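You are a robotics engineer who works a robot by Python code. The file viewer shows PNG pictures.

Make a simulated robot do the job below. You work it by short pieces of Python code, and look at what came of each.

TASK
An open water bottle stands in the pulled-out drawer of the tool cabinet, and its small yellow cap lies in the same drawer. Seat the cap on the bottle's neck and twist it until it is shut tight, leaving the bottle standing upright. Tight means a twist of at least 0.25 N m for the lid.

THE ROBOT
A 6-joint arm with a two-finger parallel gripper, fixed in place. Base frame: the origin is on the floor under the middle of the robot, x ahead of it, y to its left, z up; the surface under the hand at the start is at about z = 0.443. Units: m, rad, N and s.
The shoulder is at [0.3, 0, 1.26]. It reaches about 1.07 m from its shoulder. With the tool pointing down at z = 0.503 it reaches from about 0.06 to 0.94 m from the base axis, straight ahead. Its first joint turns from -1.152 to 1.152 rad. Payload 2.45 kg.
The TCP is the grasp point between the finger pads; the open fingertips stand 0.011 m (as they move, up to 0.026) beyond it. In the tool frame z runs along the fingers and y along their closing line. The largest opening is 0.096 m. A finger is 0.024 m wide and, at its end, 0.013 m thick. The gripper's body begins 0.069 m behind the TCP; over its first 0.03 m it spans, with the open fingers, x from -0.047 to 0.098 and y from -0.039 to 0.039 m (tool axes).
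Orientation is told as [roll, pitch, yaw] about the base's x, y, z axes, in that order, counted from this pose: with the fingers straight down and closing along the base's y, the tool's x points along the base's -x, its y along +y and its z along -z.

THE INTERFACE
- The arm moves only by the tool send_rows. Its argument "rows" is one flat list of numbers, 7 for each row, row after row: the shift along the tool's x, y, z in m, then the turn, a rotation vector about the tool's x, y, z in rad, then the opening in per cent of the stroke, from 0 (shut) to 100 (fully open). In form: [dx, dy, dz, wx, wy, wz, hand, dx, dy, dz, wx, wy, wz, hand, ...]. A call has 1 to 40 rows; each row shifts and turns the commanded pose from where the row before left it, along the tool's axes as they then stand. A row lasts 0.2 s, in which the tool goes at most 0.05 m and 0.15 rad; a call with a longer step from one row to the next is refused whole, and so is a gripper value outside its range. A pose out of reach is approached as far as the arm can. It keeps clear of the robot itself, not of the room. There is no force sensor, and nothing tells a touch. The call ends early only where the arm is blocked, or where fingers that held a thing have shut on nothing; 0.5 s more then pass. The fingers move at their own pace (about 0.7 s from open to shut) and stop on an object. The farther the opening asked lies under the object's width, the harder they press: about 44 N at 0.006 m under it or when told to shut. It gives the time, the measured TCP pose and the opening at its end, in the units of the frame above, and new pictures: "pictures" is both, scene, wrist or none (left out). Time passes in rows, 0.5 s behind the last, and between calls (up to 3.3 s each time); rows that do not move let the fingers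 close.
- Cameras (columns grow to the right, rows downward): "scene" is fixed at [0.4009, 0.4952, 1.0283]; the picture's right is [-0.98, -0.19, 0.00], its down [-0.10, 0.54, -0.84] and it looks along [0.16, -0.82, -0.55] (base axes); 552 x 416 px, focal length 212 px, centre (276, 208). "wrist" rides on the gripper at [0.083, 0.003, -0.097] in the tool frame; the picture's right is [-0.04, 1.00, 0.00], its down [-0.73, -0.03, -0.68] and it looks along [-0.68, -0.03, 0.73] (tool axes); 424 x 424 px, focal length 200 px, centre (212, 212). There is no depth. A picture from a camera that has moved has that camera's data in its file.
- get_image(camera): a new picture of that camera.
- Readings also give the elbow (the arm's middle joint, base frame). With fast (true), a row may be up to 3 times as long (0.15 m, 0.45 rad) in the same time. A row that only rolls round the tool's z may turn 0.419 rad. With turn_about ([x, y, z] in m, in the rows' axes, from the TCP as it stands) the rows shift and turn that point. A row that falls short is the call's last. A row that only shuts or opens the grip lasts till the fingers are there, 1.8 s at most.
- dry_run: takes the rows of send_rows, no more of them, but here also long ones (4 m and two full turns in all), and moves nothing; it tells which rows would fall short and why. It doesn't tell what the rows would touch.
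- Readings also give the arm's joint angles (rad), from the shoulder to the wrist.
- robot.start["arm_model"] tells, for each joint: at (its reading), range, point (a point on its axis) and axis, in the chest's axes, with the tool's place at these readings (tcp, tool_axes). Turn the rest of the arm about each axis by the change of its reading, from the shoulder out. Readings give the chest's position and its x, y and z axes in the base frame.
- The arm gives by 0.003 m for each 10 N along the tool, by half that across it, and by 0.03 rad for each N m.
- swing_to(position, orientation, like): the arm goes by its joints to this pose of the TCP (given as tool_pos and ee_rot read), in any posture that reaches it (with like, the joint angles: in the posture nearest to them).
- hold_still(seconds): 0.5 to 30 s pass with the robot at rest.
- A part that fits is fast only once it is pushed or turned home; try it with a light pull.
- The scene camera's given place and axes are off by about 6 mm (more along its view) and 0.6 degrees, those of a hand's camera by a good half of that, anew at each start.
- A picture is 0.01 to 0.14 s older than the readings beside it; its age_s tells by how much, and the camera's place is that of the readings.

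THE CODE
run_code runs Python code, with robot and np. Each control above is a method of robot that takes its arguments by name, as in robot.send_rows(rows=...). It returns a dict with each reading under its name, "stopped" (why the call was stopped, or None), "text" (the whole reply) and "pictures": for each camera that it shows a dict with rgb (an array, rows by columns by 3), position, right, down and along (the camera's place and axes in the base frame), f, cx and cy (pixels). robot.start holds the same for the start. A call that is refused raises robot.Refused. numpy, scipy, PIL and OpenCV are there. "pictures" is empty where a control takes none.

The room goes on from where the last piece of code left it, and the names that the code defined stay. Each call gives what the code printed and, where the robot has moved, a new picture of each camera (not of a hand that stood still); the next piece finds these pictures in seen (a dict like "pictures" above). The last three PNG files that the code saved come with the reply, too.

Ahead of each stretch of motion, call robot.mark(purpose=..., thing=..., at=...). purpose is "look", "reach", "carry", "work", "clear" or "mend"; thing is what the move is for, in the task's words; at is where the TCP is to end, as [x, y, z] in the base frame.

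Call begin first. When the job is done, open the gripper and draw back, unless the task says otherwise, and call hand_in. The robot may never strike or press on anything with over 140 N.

Request:
begin()

```text
The code runs in /workdir/runs/start0.
t: 0.0
tool_pos: [1.0122, -0.1256, 0.8334]
ee_rot: [0.0, 0.003, 0.0]
finger_gap: 0.0961
joint angles: [0.176, 0.757, 0.0, 1.152, 0.0, -1.909, -0.176]
elbow: [0.6311, -0.0568, 0.9639]
chest position: [0.3019, -0.0003, 1.259]
chest axes: [[1.0, 0.0, -0.002], [0.0, 1.0, 0.0001], [0.002, -0.0001, 1.0]]
at 0 s; pictures: scene, wrist
```

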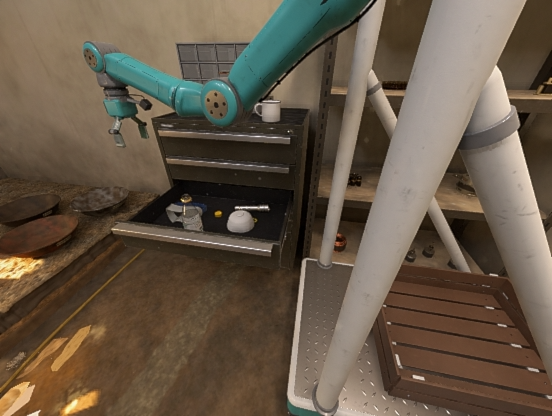

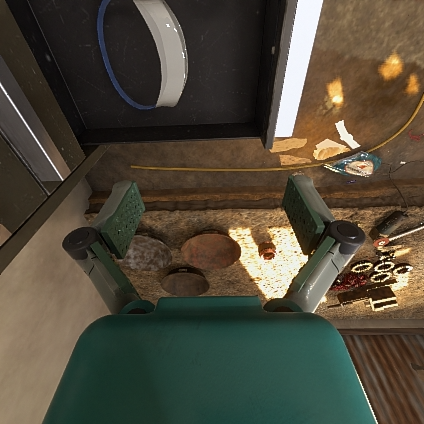

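```python
from PIL import Image
import cv2, pprint
s=robot.start
print({k:v for k,v in s.items() if k not in('pictures',)})
for c,p in s['pictures'].items():
    print(c,{k:v for k,v in p.items() if k!='rgb'})
def crop(rgb,box,sc,name):
    im=Image.fromarray(np.asarray(rgb,dtype=np.uint8)).crop(box)
    im=im.resize((im.width*sc,im.height*sc),Image.BICUBIC); im.save(name)
crop(s['pictures']['scene']['rgb'],(100,160,310,280),6,'a.png')
crop(s['pictures']['wrist']['rgb'],(0,0,424,424),2,'b.png')
```

```text
{'stopped': None, 'text': 't: 0.0\ntool_pos: [1.0122, -0.1256, 0.8334]\nee_rot: [0.0, 0.003, 0.0]\nfinger_gap: 0.0961\njoint angles: [0.176, 0.757, 0.0, 1.152, 0.0, -1.909, -0.176]\nelbow: [0.6311, -0.0568, 0.9639]\nchest position: [0.3019, -0.0003, 1.259]\nchest axes: [[1.0, 0.0, -0.002], [0.0, 1.0, 0.0001], [0.002, -0.0001, 1.0]]', 't': 0.0, 'tool_pos': [1.0122, -0.1256, 0.8334], 'ee_rot': [0.0, 0.003, 0.0], 'finger_gap': 0.0961, 'joint angles': [0.176, 0.757, 0.0, 1.152, 0.0, -1.909, -0.176], 'elbow': [0.6311, -0.0568, 0.9639], 'chest position': [0.3019, -0.0003, 1.259], 'chest axes': [[1.0, 0.0, -0.002], [0.0, 1.0, 0.0001], [0.002, -0.0001, 1.0]], 'arm_model': {'at': [0.17663, 0.75747, 0.0, 1.15279, 0.00017, -1.90922, -0.17663], 'range': [[-1.11701, 1.11701], [-1.46608, 2.16421], [0.0, 0.0], [0.03491, 2.56563], [-2.86234, 2.86234], [-2.00713, 2.00713], [-3.00197, 3.00197]], 'point': [[-0.0028, 0.0001, 0.101], [-0.0026, 0.0001, 0.001], [0.088, -0.016, -0.0959], [0.3285, -0.0589, -0.2936], [0.4593, -0.0822, -0.29], [0.7083, -0.1266, -0.2001], [0.7085, -0.1267, -0.2701]], 'axis': [[0.002, -0.0001, -1.0], [-0.1756, -0.9845, -0.0003], [0.0, 0.0, 0.0], [-0.1756, -0.9845, -0.0003], [0.9276, -0.1656, 0.3349], [-0.1756, -0.9845, -0.0004], [0.0031, -0.0002, -1.0]], 'slides':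 [False, False, False, False, False, False, False], 'tcp': [0.709, -0.1267, -0.4217], 'tool_axes': [[-1.0, -0.0001, -0.0031], [-0.0001, 1.0, -0.0002], [0.0031, -0.0002, -1.0]]}}
scene {'position': array([0.4009, 0.4952, 1.0283]), 'right': array([-0.9822, -0.1877,  0.    ]), 'down': array([-0.1026,  0.5368, -0.8374]), 'along': array([ 0.1572, -0.8225, -0.5465]), 'f': 211.6, 'cx': 276.0, 'cy': 208.0, 'age_s': 0.102}
wrist {'position': array([ 0.9298, -0.1234,  0.9311]), 'right': array([3.990e-02, 9.992e-01, 2.000e-04]), 'down': array([ 0.7349, -0.0294,  0.6775]), 'along': array([ 0.6769, -0.0269, -0.7356]), 'f': 200.1, 'cx': 212.0, 'cy': 212.0, 'age_s': 0.031}
at 0 s; pictures: a.png, b.png
```

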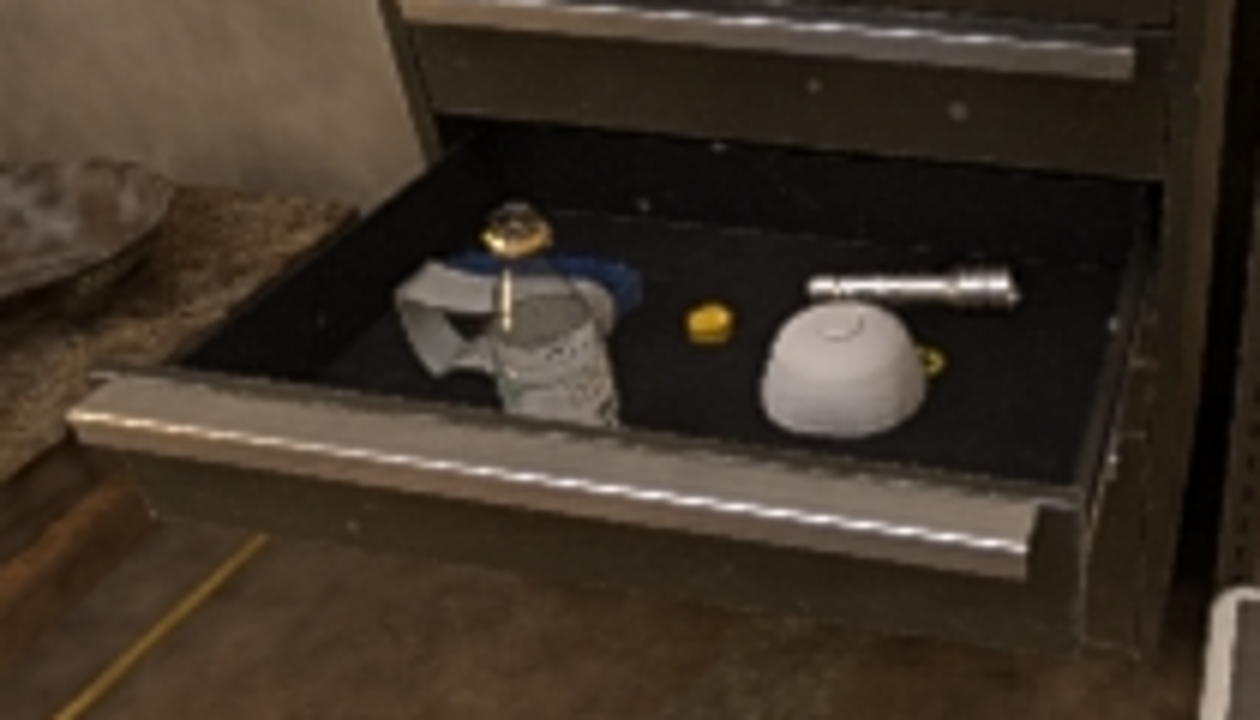

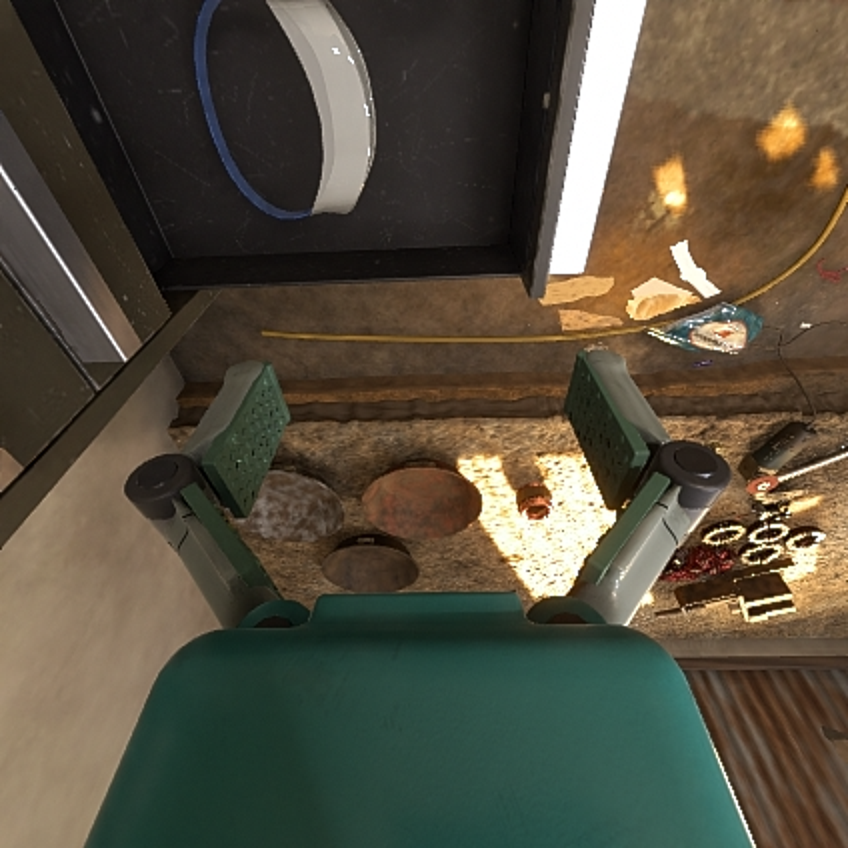

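```python
def ray(p,u,v):
    d=np.array(p['along'])+np.array(p['right'])*(u-p['cx'])/p['f']+np.array(p['down'])*(v-p['cy'])/p['f']
    return np.array(p['position']),d/np.linalg.norm(d)
def atz(p,u,v,z):
    o,d=ray(p,u,v); return o+d*(z-o[2])/d[2]
def proj(p,X):
    r=np.array(X)-np.array(p['position']); z=r@np.array(p['along'])
    return np.array([p['cx']+p['f']*(r@np.array(p['right']))/z,p['cy']+p['f']*(r@np.array(p['down']))/z]).T
S0=s['pictures']['scene'];W0=s['pictures']['wrist']
np.set_printoptions(precision=4,suppress=True)
def sc(a,b): return 100+a/6,160+b/6
print('cap',atz(S0,*sc(709,325),0.45))
print('mask',atz(S0,*sc(843,390),0.45))
for z in (.55,.58,.6,.62,.65): print('neck',z,atz(S0,*sc(517,225),z))
print('drawer floor corner back-left',atz(S0,*sc(500,205),0.443),'back right',atz(S0,*sc(1125,265),0.443))
for z in (.5,.52,.55): print('front',z,atz(S0,*sc(100,372),z),atz(S0,*sc(1075,495),z))
print('wrist floor corners',atz(W0,172/2,258/2,.443),atz(W0,512/2,245/2,.443))
for z in (.5,.52,.55): print('front',z,atz(W0,540/2,297/2,z),atz(W0,585/2,0,z))
print('goggle end',atz(W0,335/2,213/2,.47),atz(S0,*sc(400,300),.48))
imgs=[robot.get_image(camera='scene')['pictures']['scene']['rgb'].astype(float) for i in range(6)]
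m=np.mean(imgs,0)
crop(np.clip(255*(m/255)**0.7,0,255),(150,180,240,245),14,'a.png')
crop(m,(0,0,552,416),2,'b.png')
```

```text
cap [ 0.829  -0.2701  0.45  ]
mask [ 0.6965 -0.2095  0.45  ]
neck 0.55 [ 0.9496 -0.2336  0.55  ]
neck 0.58 [ 0.9152 -0.1879  0.58  ]
neck 0.6 [ 0.8922 -0.1575  0.6   ]
neck 0.62 [ 0.8693 -0.127   0.62  ]
neck 0.65 [ 0.8349 -0.0813  0.65  ]
drawer floor corner back-left [ 1.1079 -0.4277  0.443 ] back right [ 0.5173 -0.4328  0.443 ]
front 0.5 [ 1.1821 -0.0715  0.5   ] [ 0.4982 -0.0755  0.5   ]
front 0.52 [ 1.1525 -0.05    0.52  ] [ 0.4945 -0.0538  0.52  ]
front 0.55 [ 1.1081 -0.0179  0.55  ] [ 0.489  -0.0214  0.55  ]
wrist floor corners [ 1.0964 -0.4325  0.443 ] [ 1.0976 -0.0266  0.443 ]
front 0.5 [ 1.1363 -0.      0.5   ] [ 0.9044 -0.0029  0.5   ]
front 0.52 [ 1.1267 -0.0057  0.52  ] [ 0.9056 -0.0085  0.52  ]
front 0.55 [ 1.1123 -0.0143  0.55  ] [ 0.9073 -0.0169  0.55  ]
goggle end [ 1.0482 -0.222   0.47  ] [ 1.0573 -0.2173  0.48  ]
at 0 s; pictures: a.png, b.png
```

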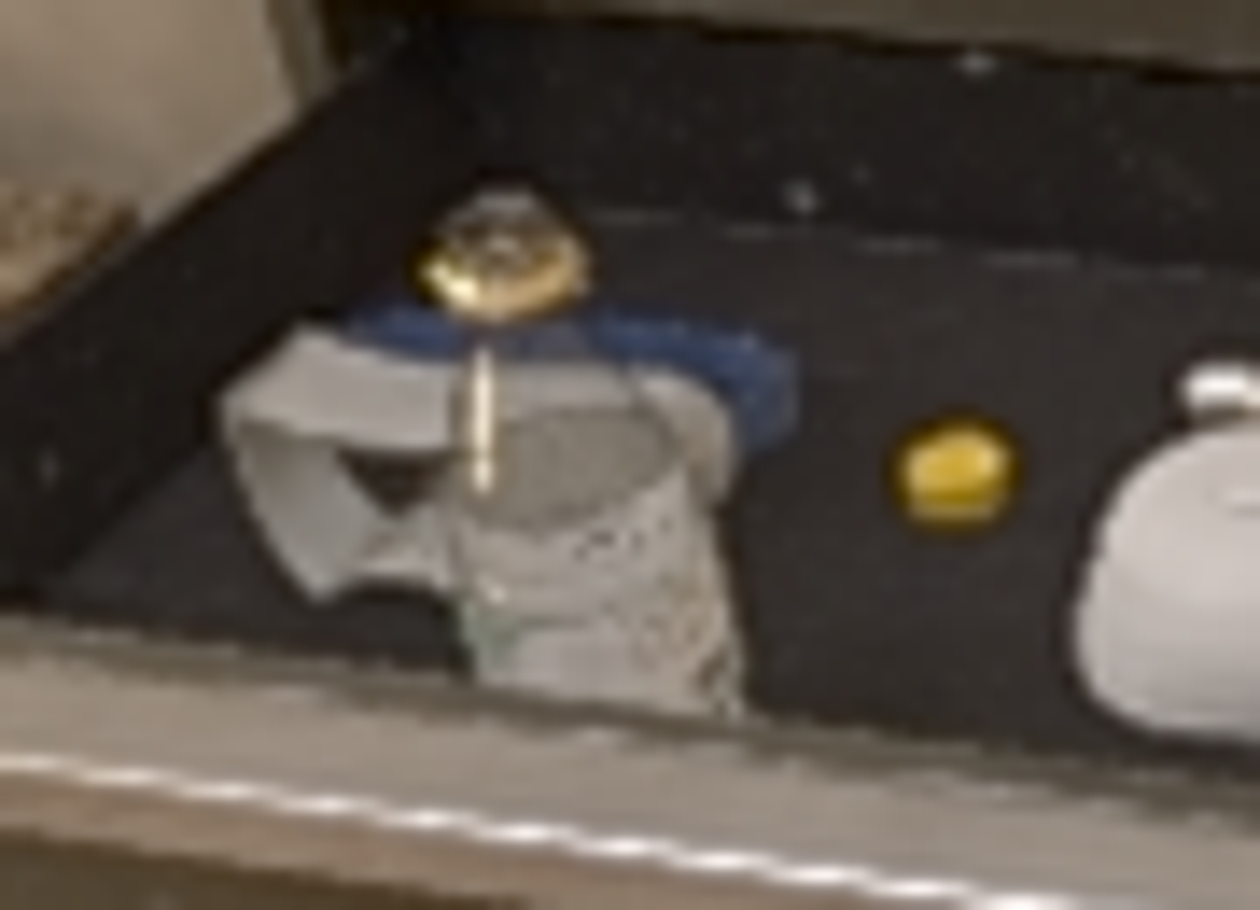

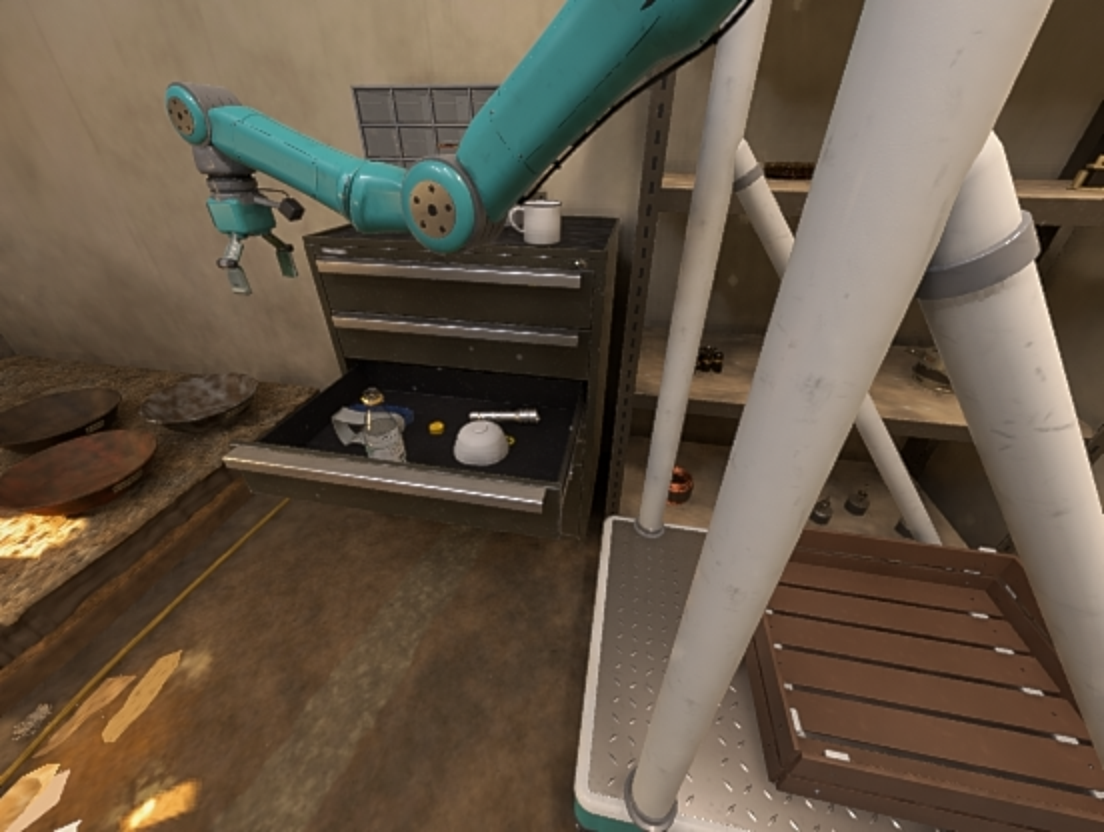

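```python
Sm=m.copy()
g=lambda im,ga=0.7: np.clip(255*(np.asarray(im,float)/255)**ga,0,255)
crop(g(Sm),(140,100,320,210),7,'a.png')
crop(g(W0['rgb']),(0,0,160,280),4,'b.png')
```

```text
at 0 s; pictures: a.png, b.png
```

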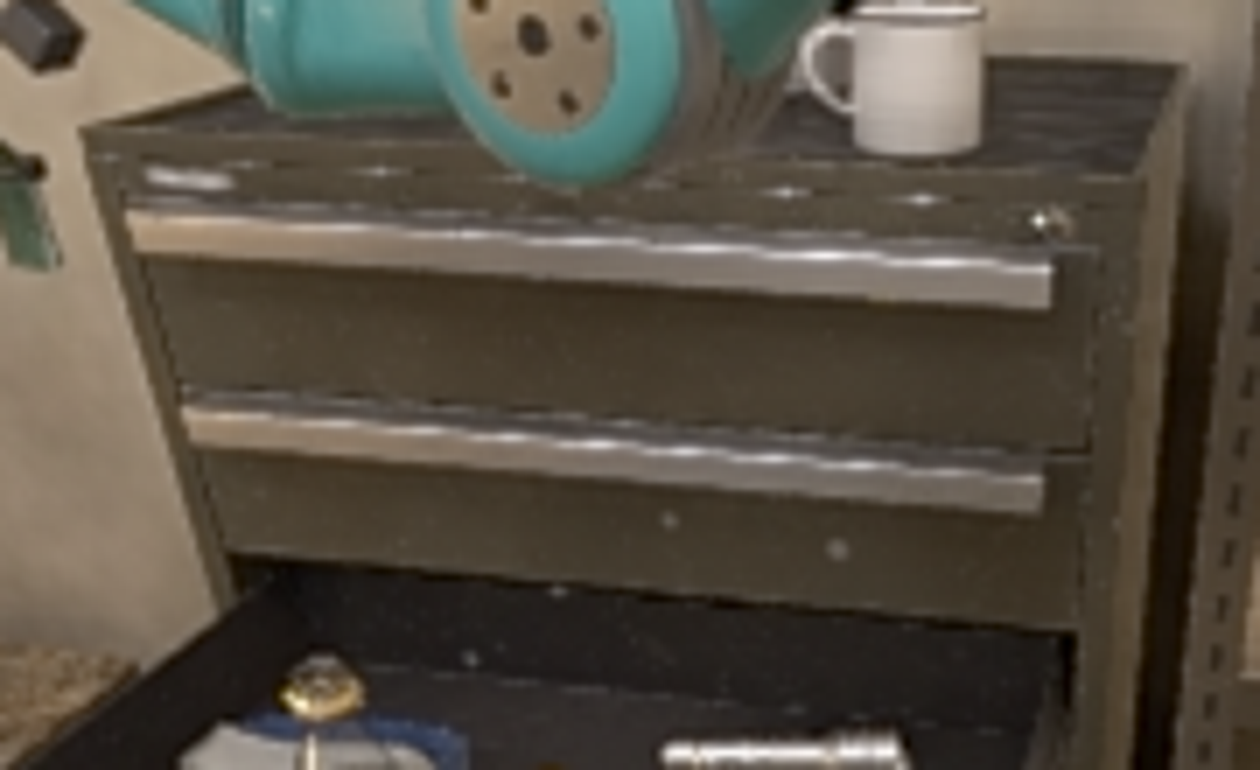

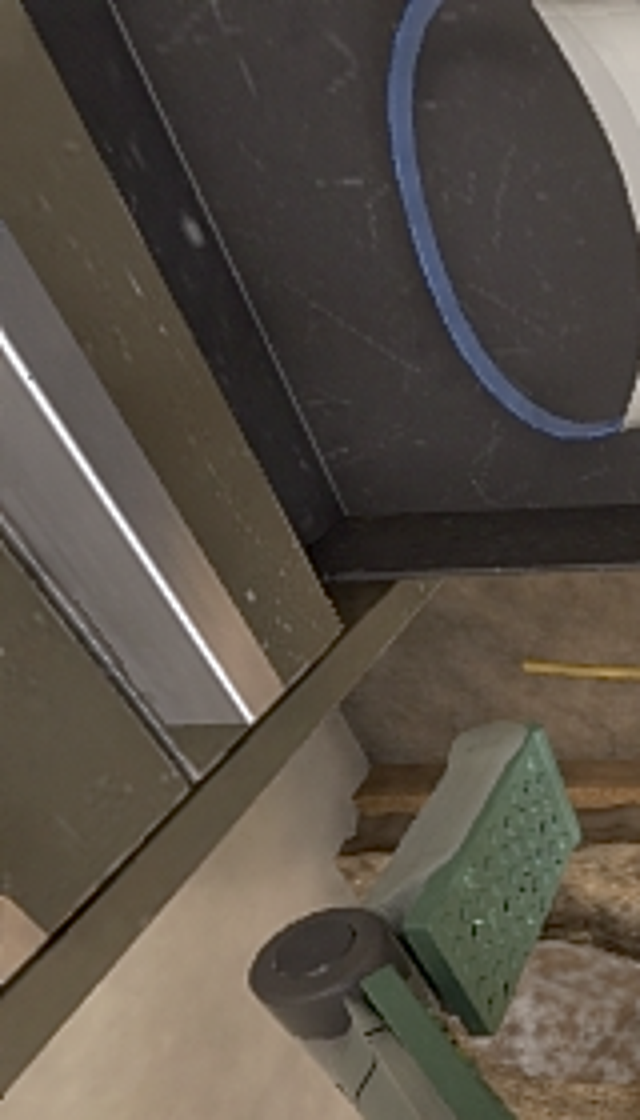

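```python
def tri(obs):
    A=np.zeros((3,3));b=np.zeros(3)
    for p,u,v in obs:
        o,d=ray(p,u,v);M=np.eye(3)-np.outer(d,d);A+=M;b+=M@o
    X=np.linalg.solve(A,b)
    return X,[np.round(proj(p,X)-[u,v],1) for p,u,v in obs]
s7=lambda a,b:(140+a/7,100+b/7)
print('handle2 lower end',tri([(S0,*s7(188,443)),(W0,283/4,688/4)]))
print('handle2 upper end',tri([(S0,*s7(181,408)),(W0,250/4,722/4)]))
print('handle1 lower end',tri([(S0,*s7(135,251)),(W0,47/4,936/4)]))
print('drawer2 lower corner',tri([(S0,*s7(228,552)),(W0,343/4,625/4)]))
def aty(p,u,v,y):
    o,d=ray(p,u,v); return o+d*(y-o[1])/d[1]
for y in(-.34,-.36,-.38,-.40): print(y,aty(S0,*s7(1040,477),y),aty(S0,*s7(1050,262),y),aty(S0,*s7(1143,178),y),aty(S0,*s7(82,130),y))
from scipy.spatial.transform import Rotation as Rot
R0=np.diag([-1.,1,-1])
def Rof(rpy): return Rot.from_euler('xyz',rpy).as_matrix()@R0
crop(g(Sm),(70,30,180,160),8,'a.png')
```

```text
handle2 lower end (array([ 1.0893, -0.3507,  0.6566]), [array([ 0.4, -0.1]), array([1.4, 0.7])])
handle2 upper end (array([ 1.0883, -0.3509,  0.6809]), [array([ 0.2, -0.1]), array([0.8, 0.3])])
handle1 lower end (array([ 1.0909, -0.3536,  0.7829]), [array([ 0.1, -0.1]), array([0.7, 0.1])])
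drawer2 lower corner (array([ 1.1114, -0.3847,  0.5575]), [array([ 0.3, -0.1]), array([0.7, 0.4])])
-0.34 [ 0.5065 -0.34    0.6809] [ 0.505  -0.34    0.8082] [ 0.4567 -0.34    0.8545] [ 1.0923 -0.34    0.857 ]
-0.36 [ 0.509  -0.36    0.6726] [ 0.5075 -0.36    0.8029] [ 0.4581 -0.36    0.8504] [ 1.1089 -0.36    0.8529]
-0.38 [ 0.5115 -0.38    0.6643] [ 0.51   -0.38    0.7976] [ 0.4594 -0.38    0.8462] [ 1.1255 -0.38    0.8488]
-0.4 [ 0.5141 -0.4     0.656 ] [ 0.5125 -0.4     0.7924] [ 0.4607 -0.4     0.8421] [ 1.142  -0.4     0.8447]
at 0 s; pictures: a.png
```

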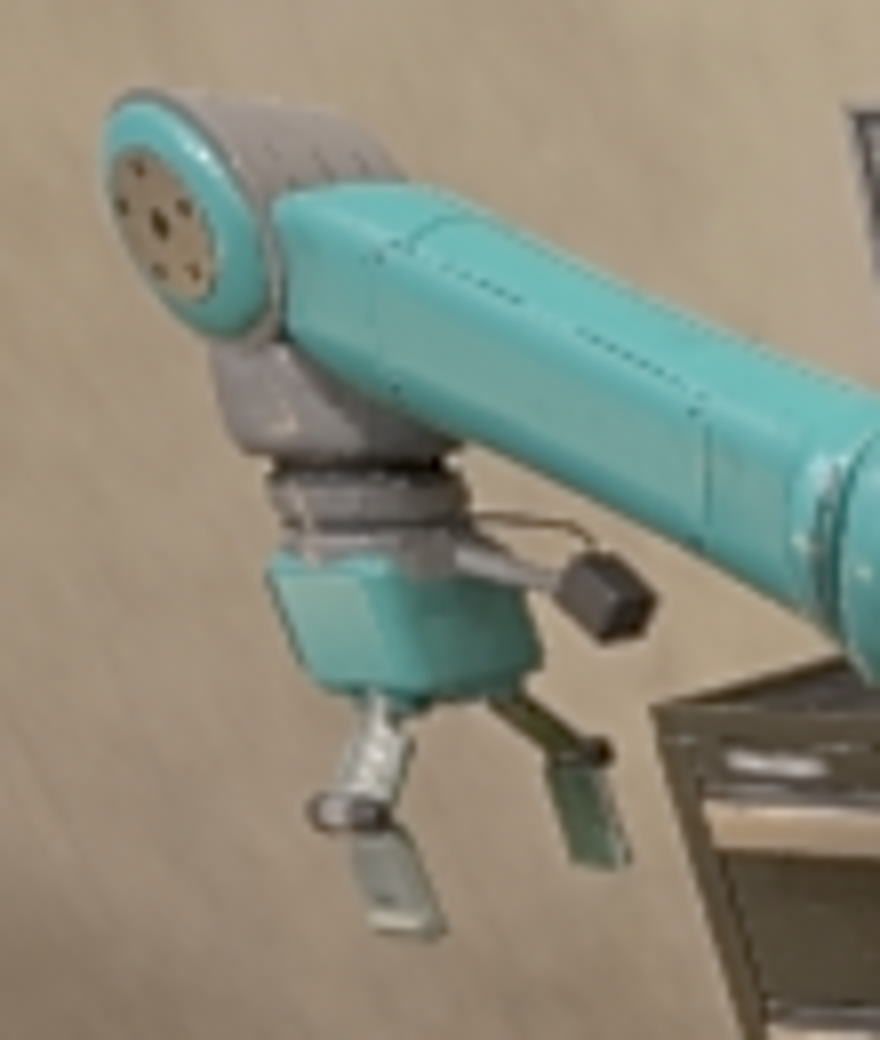

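```python
am=s['arm_model'];CP=np.array(s['chest position']);CA=np.array(s['chest axes']).T
P=[CP+CA@np.array(p) for p in am['point']];AX=[CA@np.array(a) for a in am['axis']]
print(P[5],AX[5],CP+CA@np.array(am['tcp']))
from PIL import ImageDraw
def overlay(p,rgb,box,scl,curves,name,pts=()):
    im=Image.fromarray(np.asarray(rgb,dtype=np.uint8)).crop(box)
    im=im.resize((im.width*scl,im.height*scl),Image.BICUBIC);d=ImageDraw.Draw(im)
    for c,col in curves:
        uv=(proj(p,c)+0.5*PIXOFF-np.array(box[:2]))*scl
        d.line([tuple(x) for x in uv],fill=col,width=1)
    for X,col in pts:
        u,v=(proj(p,X)+0.5*PIXOFF-np.array(box[:2]))*scl
        d.line([(u-5,v),(u+5,v)],fill=col);d.line([(u,v-5),(u,v+5)],fill=col)
    im.save(name)
PIXOFF=0
def circ(c,n,r):
    n=np.array(n,float);n/=np.linalg.norm(n);a=np.cross(n,[1,0,0.01]);a/=np.linalg.norm(a);b=np.cross(n,a)
    t=np.linspace(0,2*np.pi,60)[:,None];return np.array(c)+r*(a*np.cos(t)+b*np.sin(t))
overlay(S0,g(Sm),(70,30,180,160),8,[(circ(P[5]-AX[5]*.05,AX[5],.04),'red'),(circ(P[5]+AX[5]*.05,AX[5],.04),'yellow')],'a.png',[(P[5]-AX[5]*h,'blue') for h in (0,.04,.05,.06,.07)]+[(np.array(s['tool_pos']),'red')])
```

```text
[ 1.0098 -0.1269  1.0575] [-0.1756 -0.9845 -0.0001] [ 1.0101 -0.127   0.8359]
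at 0 s; pictures: a.png
```

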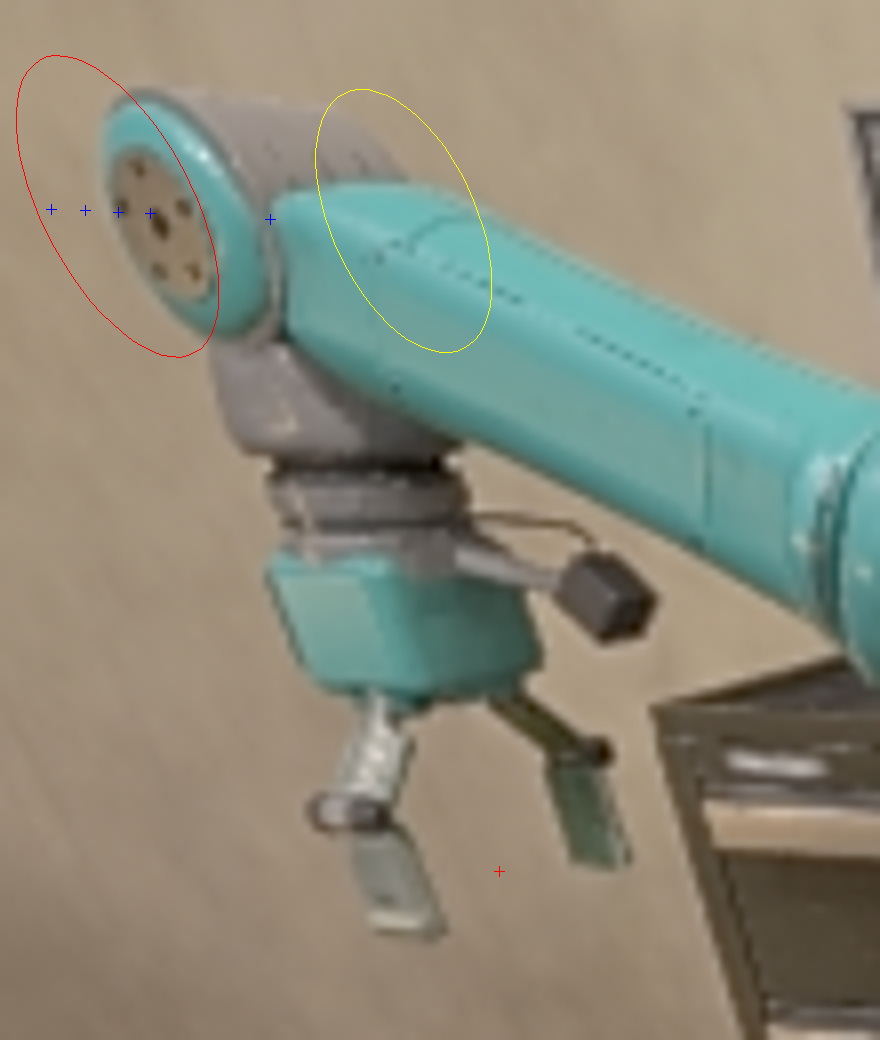

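```python
cmd={'p':np.array(s['tool_pos']),'R':Rof(s['ee_rot']),'h':100.}
def Ryaw(y): return Rof([0,0,y])
def mk(poses):
    p,R=cmd['p'].copy(),cmd['R'].copy();rows=[]
    for (q,Q,h) in poses:
        rows+=list(R.T@(q-p))+list(Rot.from_matrix(R.T@Q).as_rotvec())+[float(h)]
        p,R=q,Q
    return [float(x) for x in rows]
def ease(t): return t*t*(3-2*t)
def line(p1,R1,h1,n,p0=None,Rs=None,h0=None):
    p0=cmd['p'] if p0 is None else p0;Rs=cmd['R'] if Rs is None else Rs;h0=cmd['h'] if h0 is None else h0
    w=Rot.from_matrix(R1@Rs.T).as_rotvec();out=[]
    for i in range(1,n+1):
        e=ease(i/n);out.append((p0+(np.array(p1)-p0)*e,Rot.from_rotvec(w*e).as_matrix()@Rs,h1))
    return out
log=[]
def go(poses,pictures='both'):
    r=robot.send_rows(rows=mk(poses),pictures=pictures) if pictures else robot.send_rows(rows=mk(poses))
    cmd['p'],cmd['R'],cmd['h']=poses[-1]
    log.append(r);print(r['text']);print('stopped',r['stopped'],'| meas-cmd',np.array(r['tool_pos'])-cmd['p'],Rot.from_matrix(Rof(r['ee_rot'])@cmd['R'].T).as_rotvec())
    return r
print(robot.dry_run(rows=mk([(np.array([.86,-.19,.75]),Ryaw(0),60),(np.array([.83,-.27,.6]),Ryaw(0),60),(np.array([.83,-.27,.47]),Ryaw(0),60),(np.array([.83,-.25,.72]),Ryaw(0),60),(np.array([.86,-.11,.7]),Ryaw(2.6),60)]))['text'])
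robot.mark(purpose='reach',thing='yellow cap',at=[0.829,-0.27,0.47])
r1=go(line([.865,-.19,.745],Ryaw(0),60,8))
W1=r1['pictures']['wrist'];crop(W1['rgb'],(0,0,424,424),2,'a.png')
```

```text
every row is in reach
t: 2.6
tool_pos: [0.8659, -0.1925, 0.7457]
ee_rot: [0.0, 0.003, 0.0]
finger_gap: 0.0578
joint angles: [0.328, 0.403, 0.0, 1.532, 0.0, -1.936, -0.328]
elbow: [0.5011, -0.0691, 0.8689]
joints allow a turn about the tool's z of: [3.316, -2.618]
chest position: [0.3016, -0.0004, 1.2591]
chest axes: [[1.0, -0.0001, -0.0019], [0.0001, 1.0, 0.0002], [0.0019, -0.0002, 1.0]]
stopped None | meas-cmd [ 0.0009 -0.0025  0.0007] [0.    0.003 0.   ]
at 3 s; pictures: scene, wrist, a.png
```

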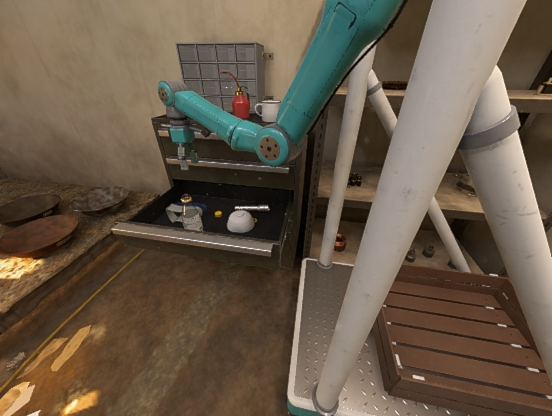

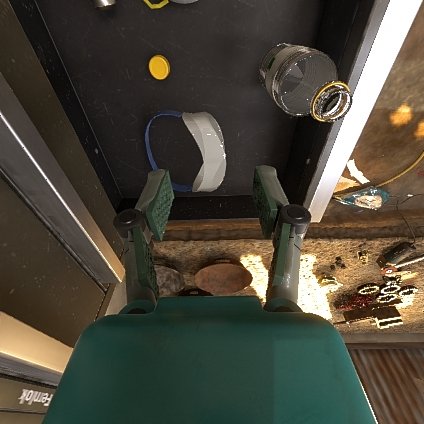

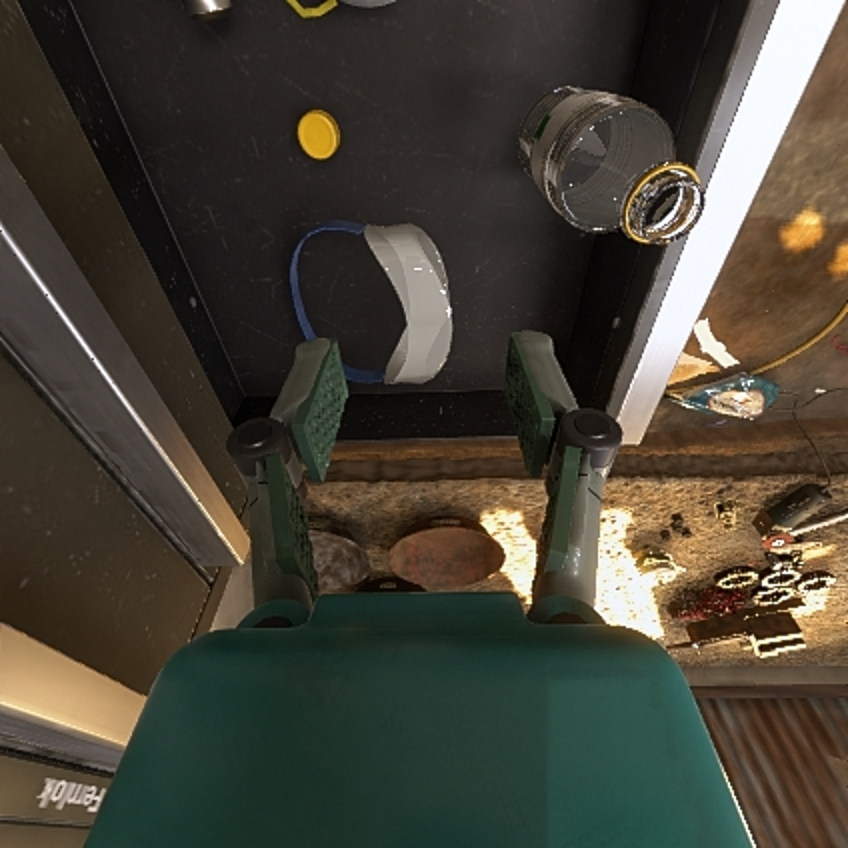

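```python
def avgimg(cam,n=5):
    ps=[robot.get_image(camera=cam)['pictures'][cam] for i in range(n)]
    p=dict(ps[-1]);p['rgb']=np.mean([q['rgb'].astype(float) for q in ps],0)
    print(cam,[q['position'] for q in ps[:2]])
    return p
print(W1['position'],seen['wrist']['position'])
W1=avgimg('wrist')
def fk(q,r=None):
    T=np.eye(4);Pm=[np.array(p) for p in am['point']]
    for i in range(7):
        a=np.array(am['axis'][i])
        if np.linalg.norm(a)<.5: continue
        Rm=Rot.from_rotvec(a/np.linalg.norm(a)*(q[i]-am['at'][i])).as_matrix()
        M=np.eye(4);M[:3,:3]=Rm;M[:3,3]=Pm[i]-Rm@Pm[i];T=T@M
    p=T[:3,:3]@np.array(am['tcp'])+T[:3,3];R=T[:3,:3]@np.array(am['tool_axes']).T
    cp,ca=(CP,CA) if r is None else (np.array(r['chest position']),np.array(r['chest axes']).T)
    return cp+ca@p,Rot.from_matrix(ca@R@R0.T).as_euler('xyz')
print(fk(s['joint angles'],s),fk(r1['joint angles'],r1))
crop(W1['rgb'],(135,45,185,95),16,'a.png')
crop(W1['rgb'],(250,30,370,135),9,'b.png')
print(tri([(S0,150+955/14,180+462/14),(W1,317/2,135/2)]))
print(tri([(S0,150+503/14,180+268/14),(W1,662/2,203/2)]))
```

```text
[ 0.7819 -0.1891  0.8418] [ 0.7819 -0.1891  0.8418]
wrist [array([ 0.7819, -0.1891,  0.8418]), array([ 0.7819, -0.1891,  0.8418])]
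(array([ 1.0099, -0.1265,  0.8352]), array([-0.0001, -0.    ,  0.    ])) (array([ 0.863 , -0.1922,  0.7474]), array([ 0.0003,  0.0008, -0.0001]))
(array([ 0.8269, -0.2735,  0.4553]), [array([ 0.5, -0.1]), array([1. , 1.5])])
(array([ 0.8366, -0.0825,  0.6418]), [array([0.5, 0.1]), array([0.4, 2. ])])
at 3 s; pictures: a.png, b.png
```

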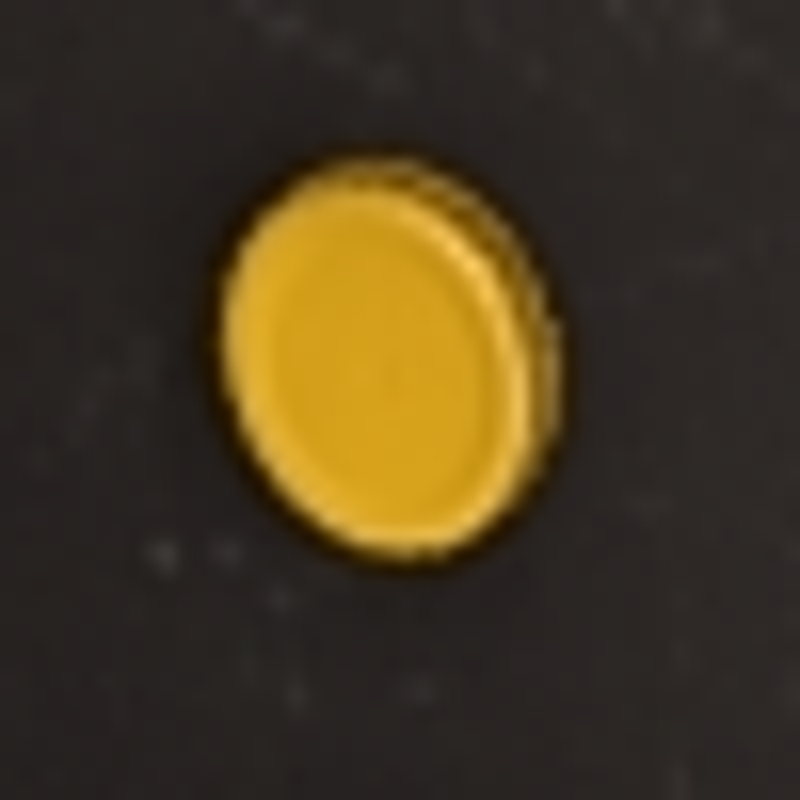

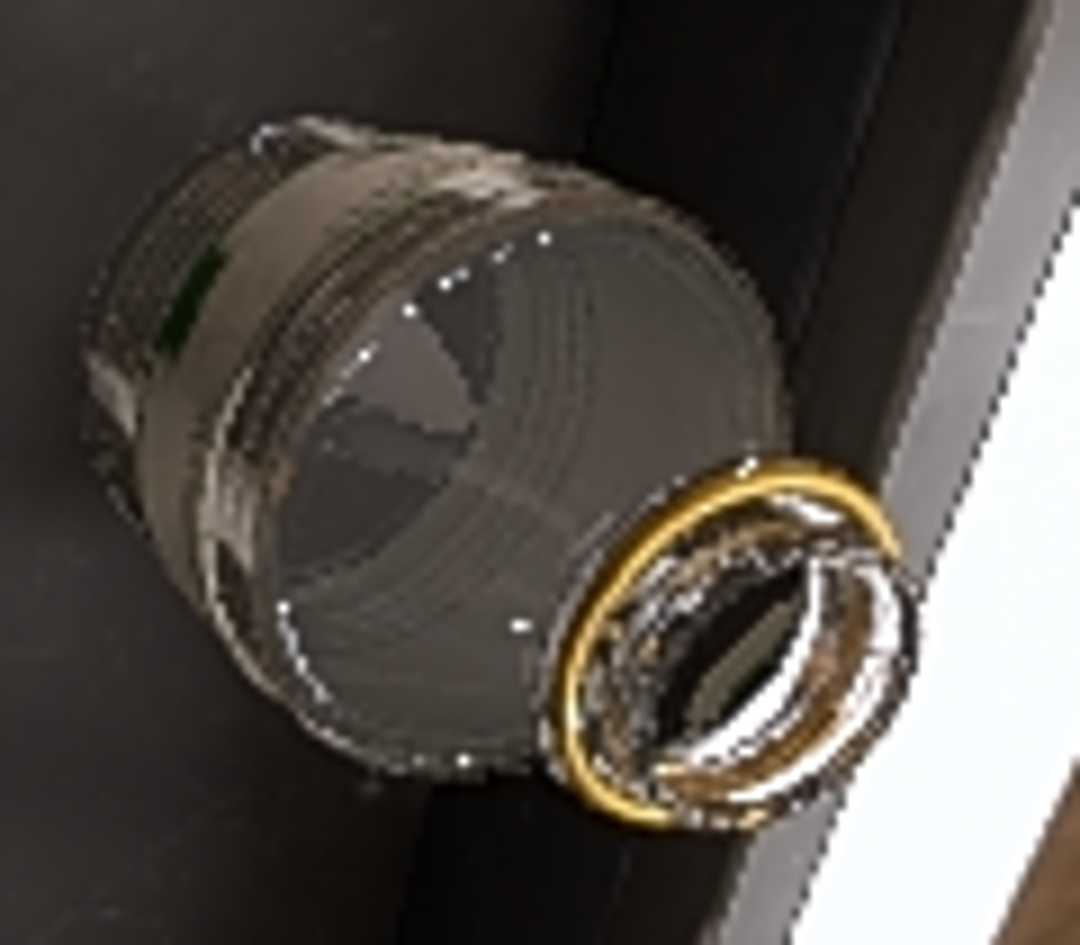

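```python
cmd['p']=cmd['p']+np.array([0.0003,-0.0018,0.0])
r2=go(line([.827,-.272,.535],Ryaw(0),60,9))
W2=avgimg('wrist');S2=avgimg('scene')
crop(W2['rgb'],(130,60,290,220),6,'a.png')
crop(g(S2['rgb']),(160,120,300,250),7,'b.png')
```

```text
t: 4.8
tool_pos: [0.8268, -0.2715, 0.534]
ee_rot: [0.0, -0.002, 0.0]
finger_gap: 0.0578
joint angles: [0.476, 0.393, 0.0, 1.011, 0.0, -1.4, -0.478]
elbow: [0.4853, -0.0961, 0.8648]
joints allow a turn about the tool's z of: [3.491, -2.443]
chest position: [0.3016, -0.0006, 1.2591]
chest axes: [[1.0, 0.0, -0.0019], [0.0, 1.0, 0.0003], [0.0019, -0.0003, 1.0]]
stopped None | meas-cmd [-0.0002  0.0005 -0.001 ] [ 0.    -0.002  0.   ]
wrist [array([ 0.7423, -0.2673,  0.6326]), array([ 0.7423, -0.2673,  0.6326])]
scene [array([0.4009, 0.4952, 1.0283]), array([0.4009, 0.4952, 1.0283])]
at 5 s; pictures: scene, wrist, a.png, b.png
```

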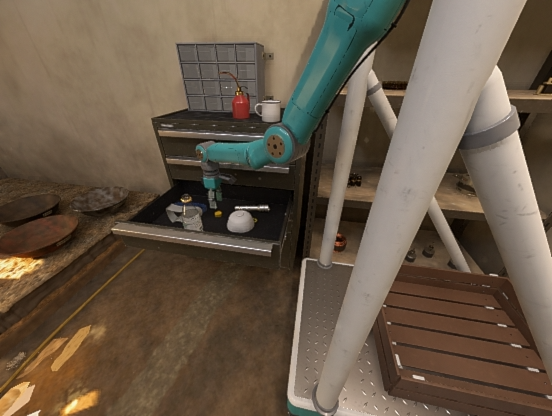

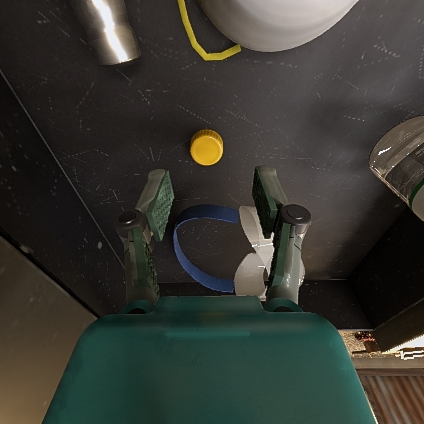

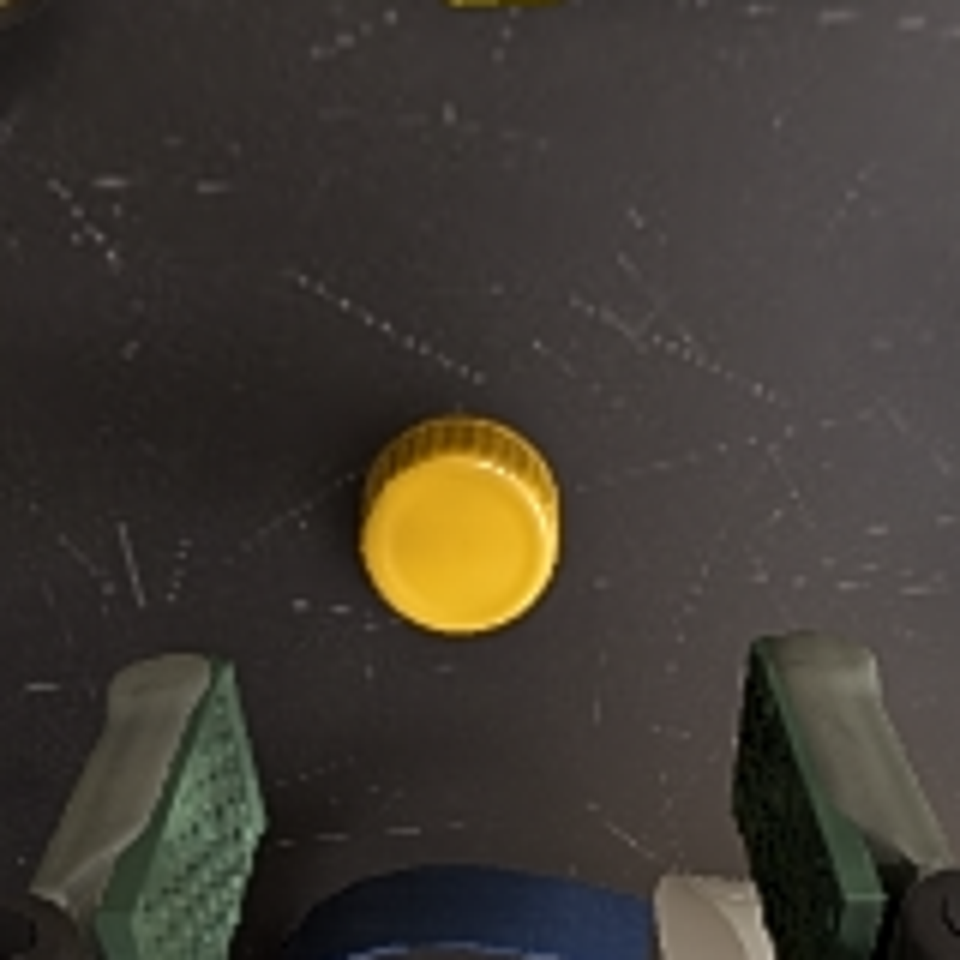

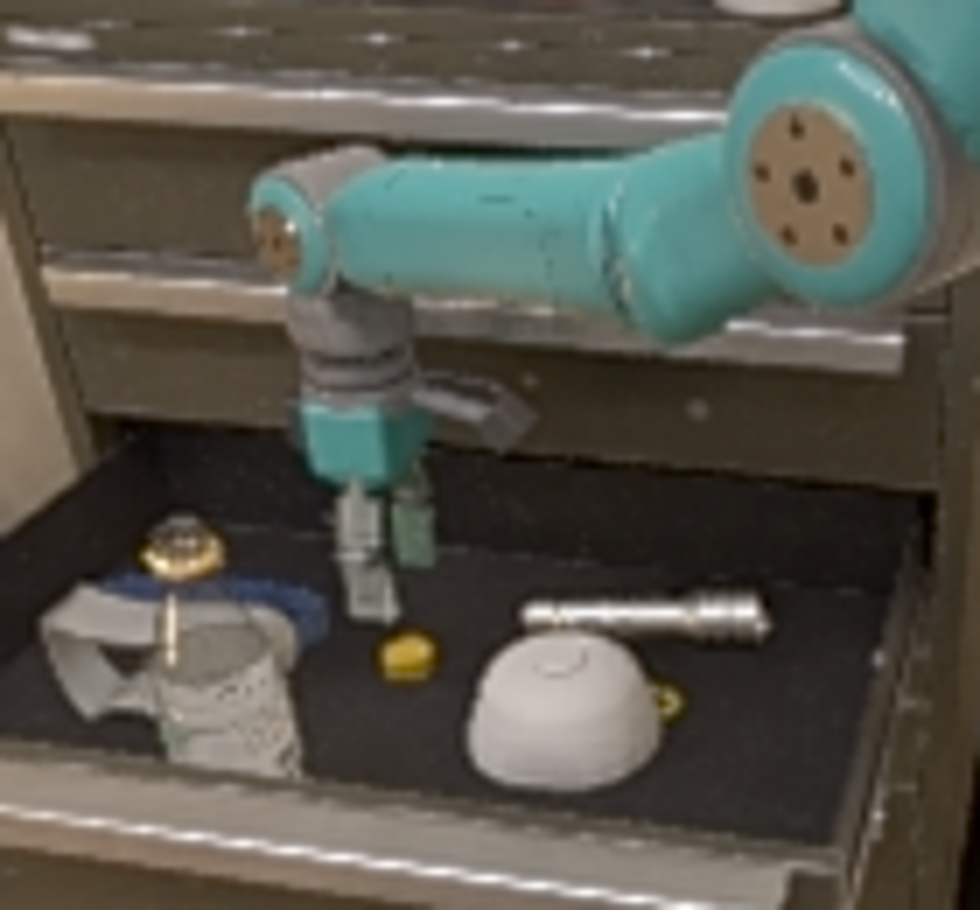

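```python
crop(g(W2['rgb']),(130,160,190,250),12,'a.png')
crop(g(W2['rgb']),(240,160,300,250),12,'b.png')
crop(g(W2['rgb']),(180,120,235,175),16,'c.png')
```

```text
at 5 s; pictures: a.png, b.png, c.png
```

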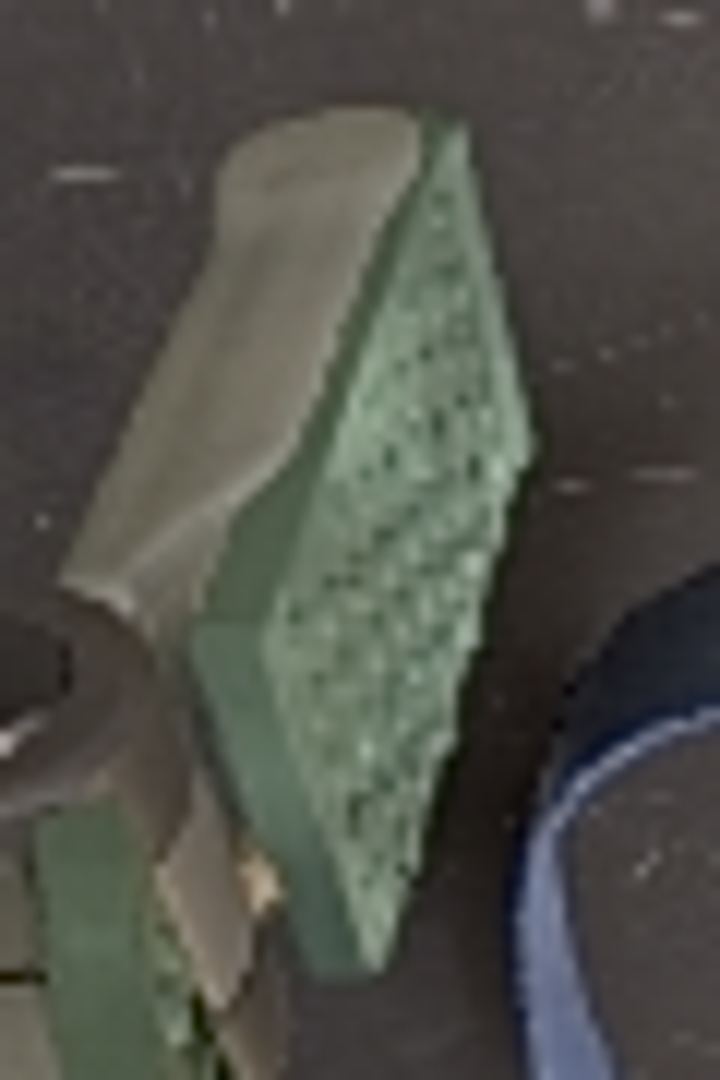

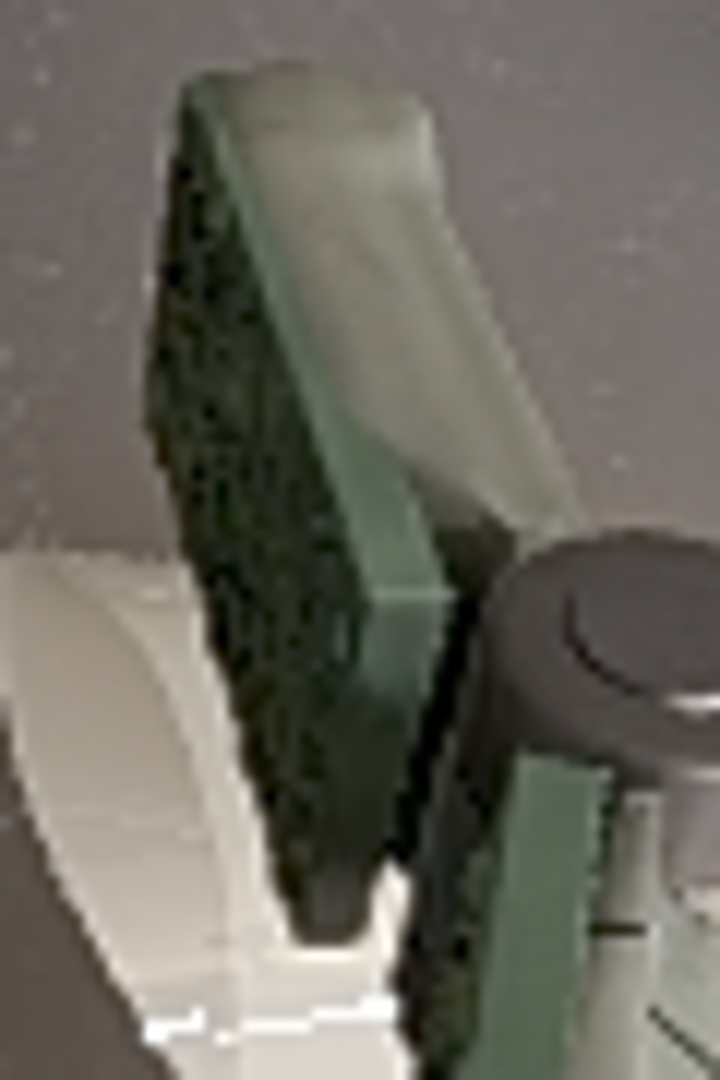

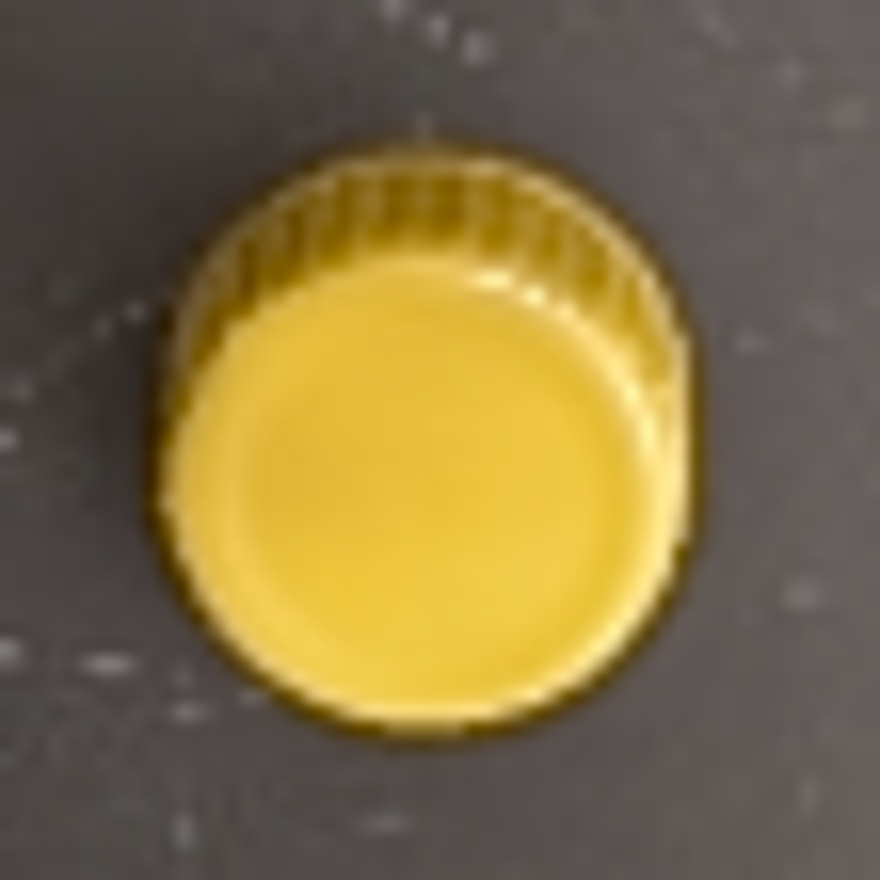

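```python
from scipy.optimize import least_squares
def camtool(p,r):
    R=Rof(r['ee_rot']);t=np.array(r['tool_pos'])
    q=dict(p);q['position']=R.T@(p['position']-t)
    for k in('right','down','along'):q[k]=R.T@p[k]
    return q
for p,r in((W0,s),(W1,r1),(W2,r2)):
    q=camtool(p,r);print(q['position'],q['right'],q['down'],q['along'],'|',p['along'])
print(fk(r2['joint angles'],r2))
CT=camtool(W2,r2);CT['position']=np.array([.083,.003,-.097])
L=np.array([[466,122],[536,452],[264,628],[380,975]])/12+[130,160]
Rr=np.array([[184,80],[140,415],[370,595],[295,945]])/12+[240,160]
for a,b in zip(L,Rr):
    f=lambda x:np.r_[proj(CT,x-[0,.0289,0])-a,proj(CT,x+[0,.0289,0])-b]
    o=least_squares(f,[0,0,0.]);print(o.x,o.fun)
def outline(p,c,rad,n=48):
    im=np.asarray(p['rgb'],np.float32);y=(im[...,0]-im[...,2])/(im[...,0]+im[...,2]+20)
    y=im[...,0]-im[...,2]
    from scipy.ndimage import map_coordinates
    pts=[]
    for t in np.linspace(0,2*np.pi,n,endpoint=False):
        rr=np.linspace(rad*.6,rad*1.5,200);u=c[0]+rr*np.cos(t);v=c[1]+rr*np.sin(t)
        val=map_coordinates(y,[v-.5,u-.5],order=3);val2=map_coordinates(im[...,0],[v-.5,u-.5],order=3)
        k=np.where(val>45)[0][-1];w=np.abs(rr-rr[k])<1.3
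        gr=np.gradient(val2);gr[~w]=0;k=np.argmin(gr);pts.append((u[k],v[k]))
    return np.array(pts)
o1=outline(W1,(159.5,67.5),11.5);o2=outline(W2,(206.5,147.5),17.5)
def cylres(p,pts,x,y,z0,h,r,ch=0.001):
    c=np.vstack([circ([x,y,z0],[0,0,1],r),circ([x,y,z0+h-ch],[0,0,1],r),circ([x,y,z0+h],[0,0,1],r-ch)])
    from scipy.spatial import ConvexHull
    H=ConvexHull(proj(p,c));return (pts@H.equations[:,:2].T+H.equations[:,2]).max(1)
o=least_squares(lambda x:np.r_[cylres(W1,o1,*x),cylres(W2,o2,*x)],[.827,-.273,.443,.015,.015],x_scale=.001);print(o.x,o.fun.std())
for p,oo in((W1,o1),(W2,o2)):
    o=least_squares(lambda x:cylres(p,oo,x[0],x[1],.443,x[2],x[3]),[.827,-.273,.015,.015],x_scale=.001);print(o.x,o.fun.std())
```

```text
[ 0.0827  0.0022 -0.0975] [-0.0399  0.9992 -0.0003] [-0.7329 -0.0294 -0.6797] [-0.6791 -0.0269  0.7336] | [ 0.6769 -0.0269 -0.7356]
[ 0.0843  0.0034 -0.0958] [-0.0387  0.9992 -0.0015] [-0.7328 -0.0294 -0.6798] [-0.6794 -0.0252  0.7334] | [ 0.6772 -0.0252 -0.7354]
[ 0.0843  0.0042 -0.0988] [-0.0412  0.9991  0.0005] [-0.7345 -0.0299 -0.6779] [-0.6774 -0.0284  0.7352] | [ 0.6789 -0.0284 -0.7338]
(array([ 0.8252, -0.2715,  0.5369]), array([-0.0017, -0.0037,  0.0021]))
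[ 0.0139 -0.      0.0209] [-0.0068 -0.1888  0.0067  0.1865]
[-0.0099 -0.0002  0.0214] [-0.0098 -0.3042  0.0097  0.3009]
[ 0.0175 -0.0003 -0.0252] [ 0.0125  0.4152 -0.0123 -0.4082]
[-0.0046 -0.0002 -0.0251] [ 0.0022  0.0857 -0.0022 -0.0844]
[ 0.8261 -0.2752  0.4457  0.0128  0.0153] 0.7309578159759681
[ 0.8254 -0.2738  0.0163  0.015 ] 0.17611569416970618
[ 0.8278 -0.2759  0.0127  0.0155] 0.294232562443985
at 5 s; pictures: none, as the robot has not moved
```

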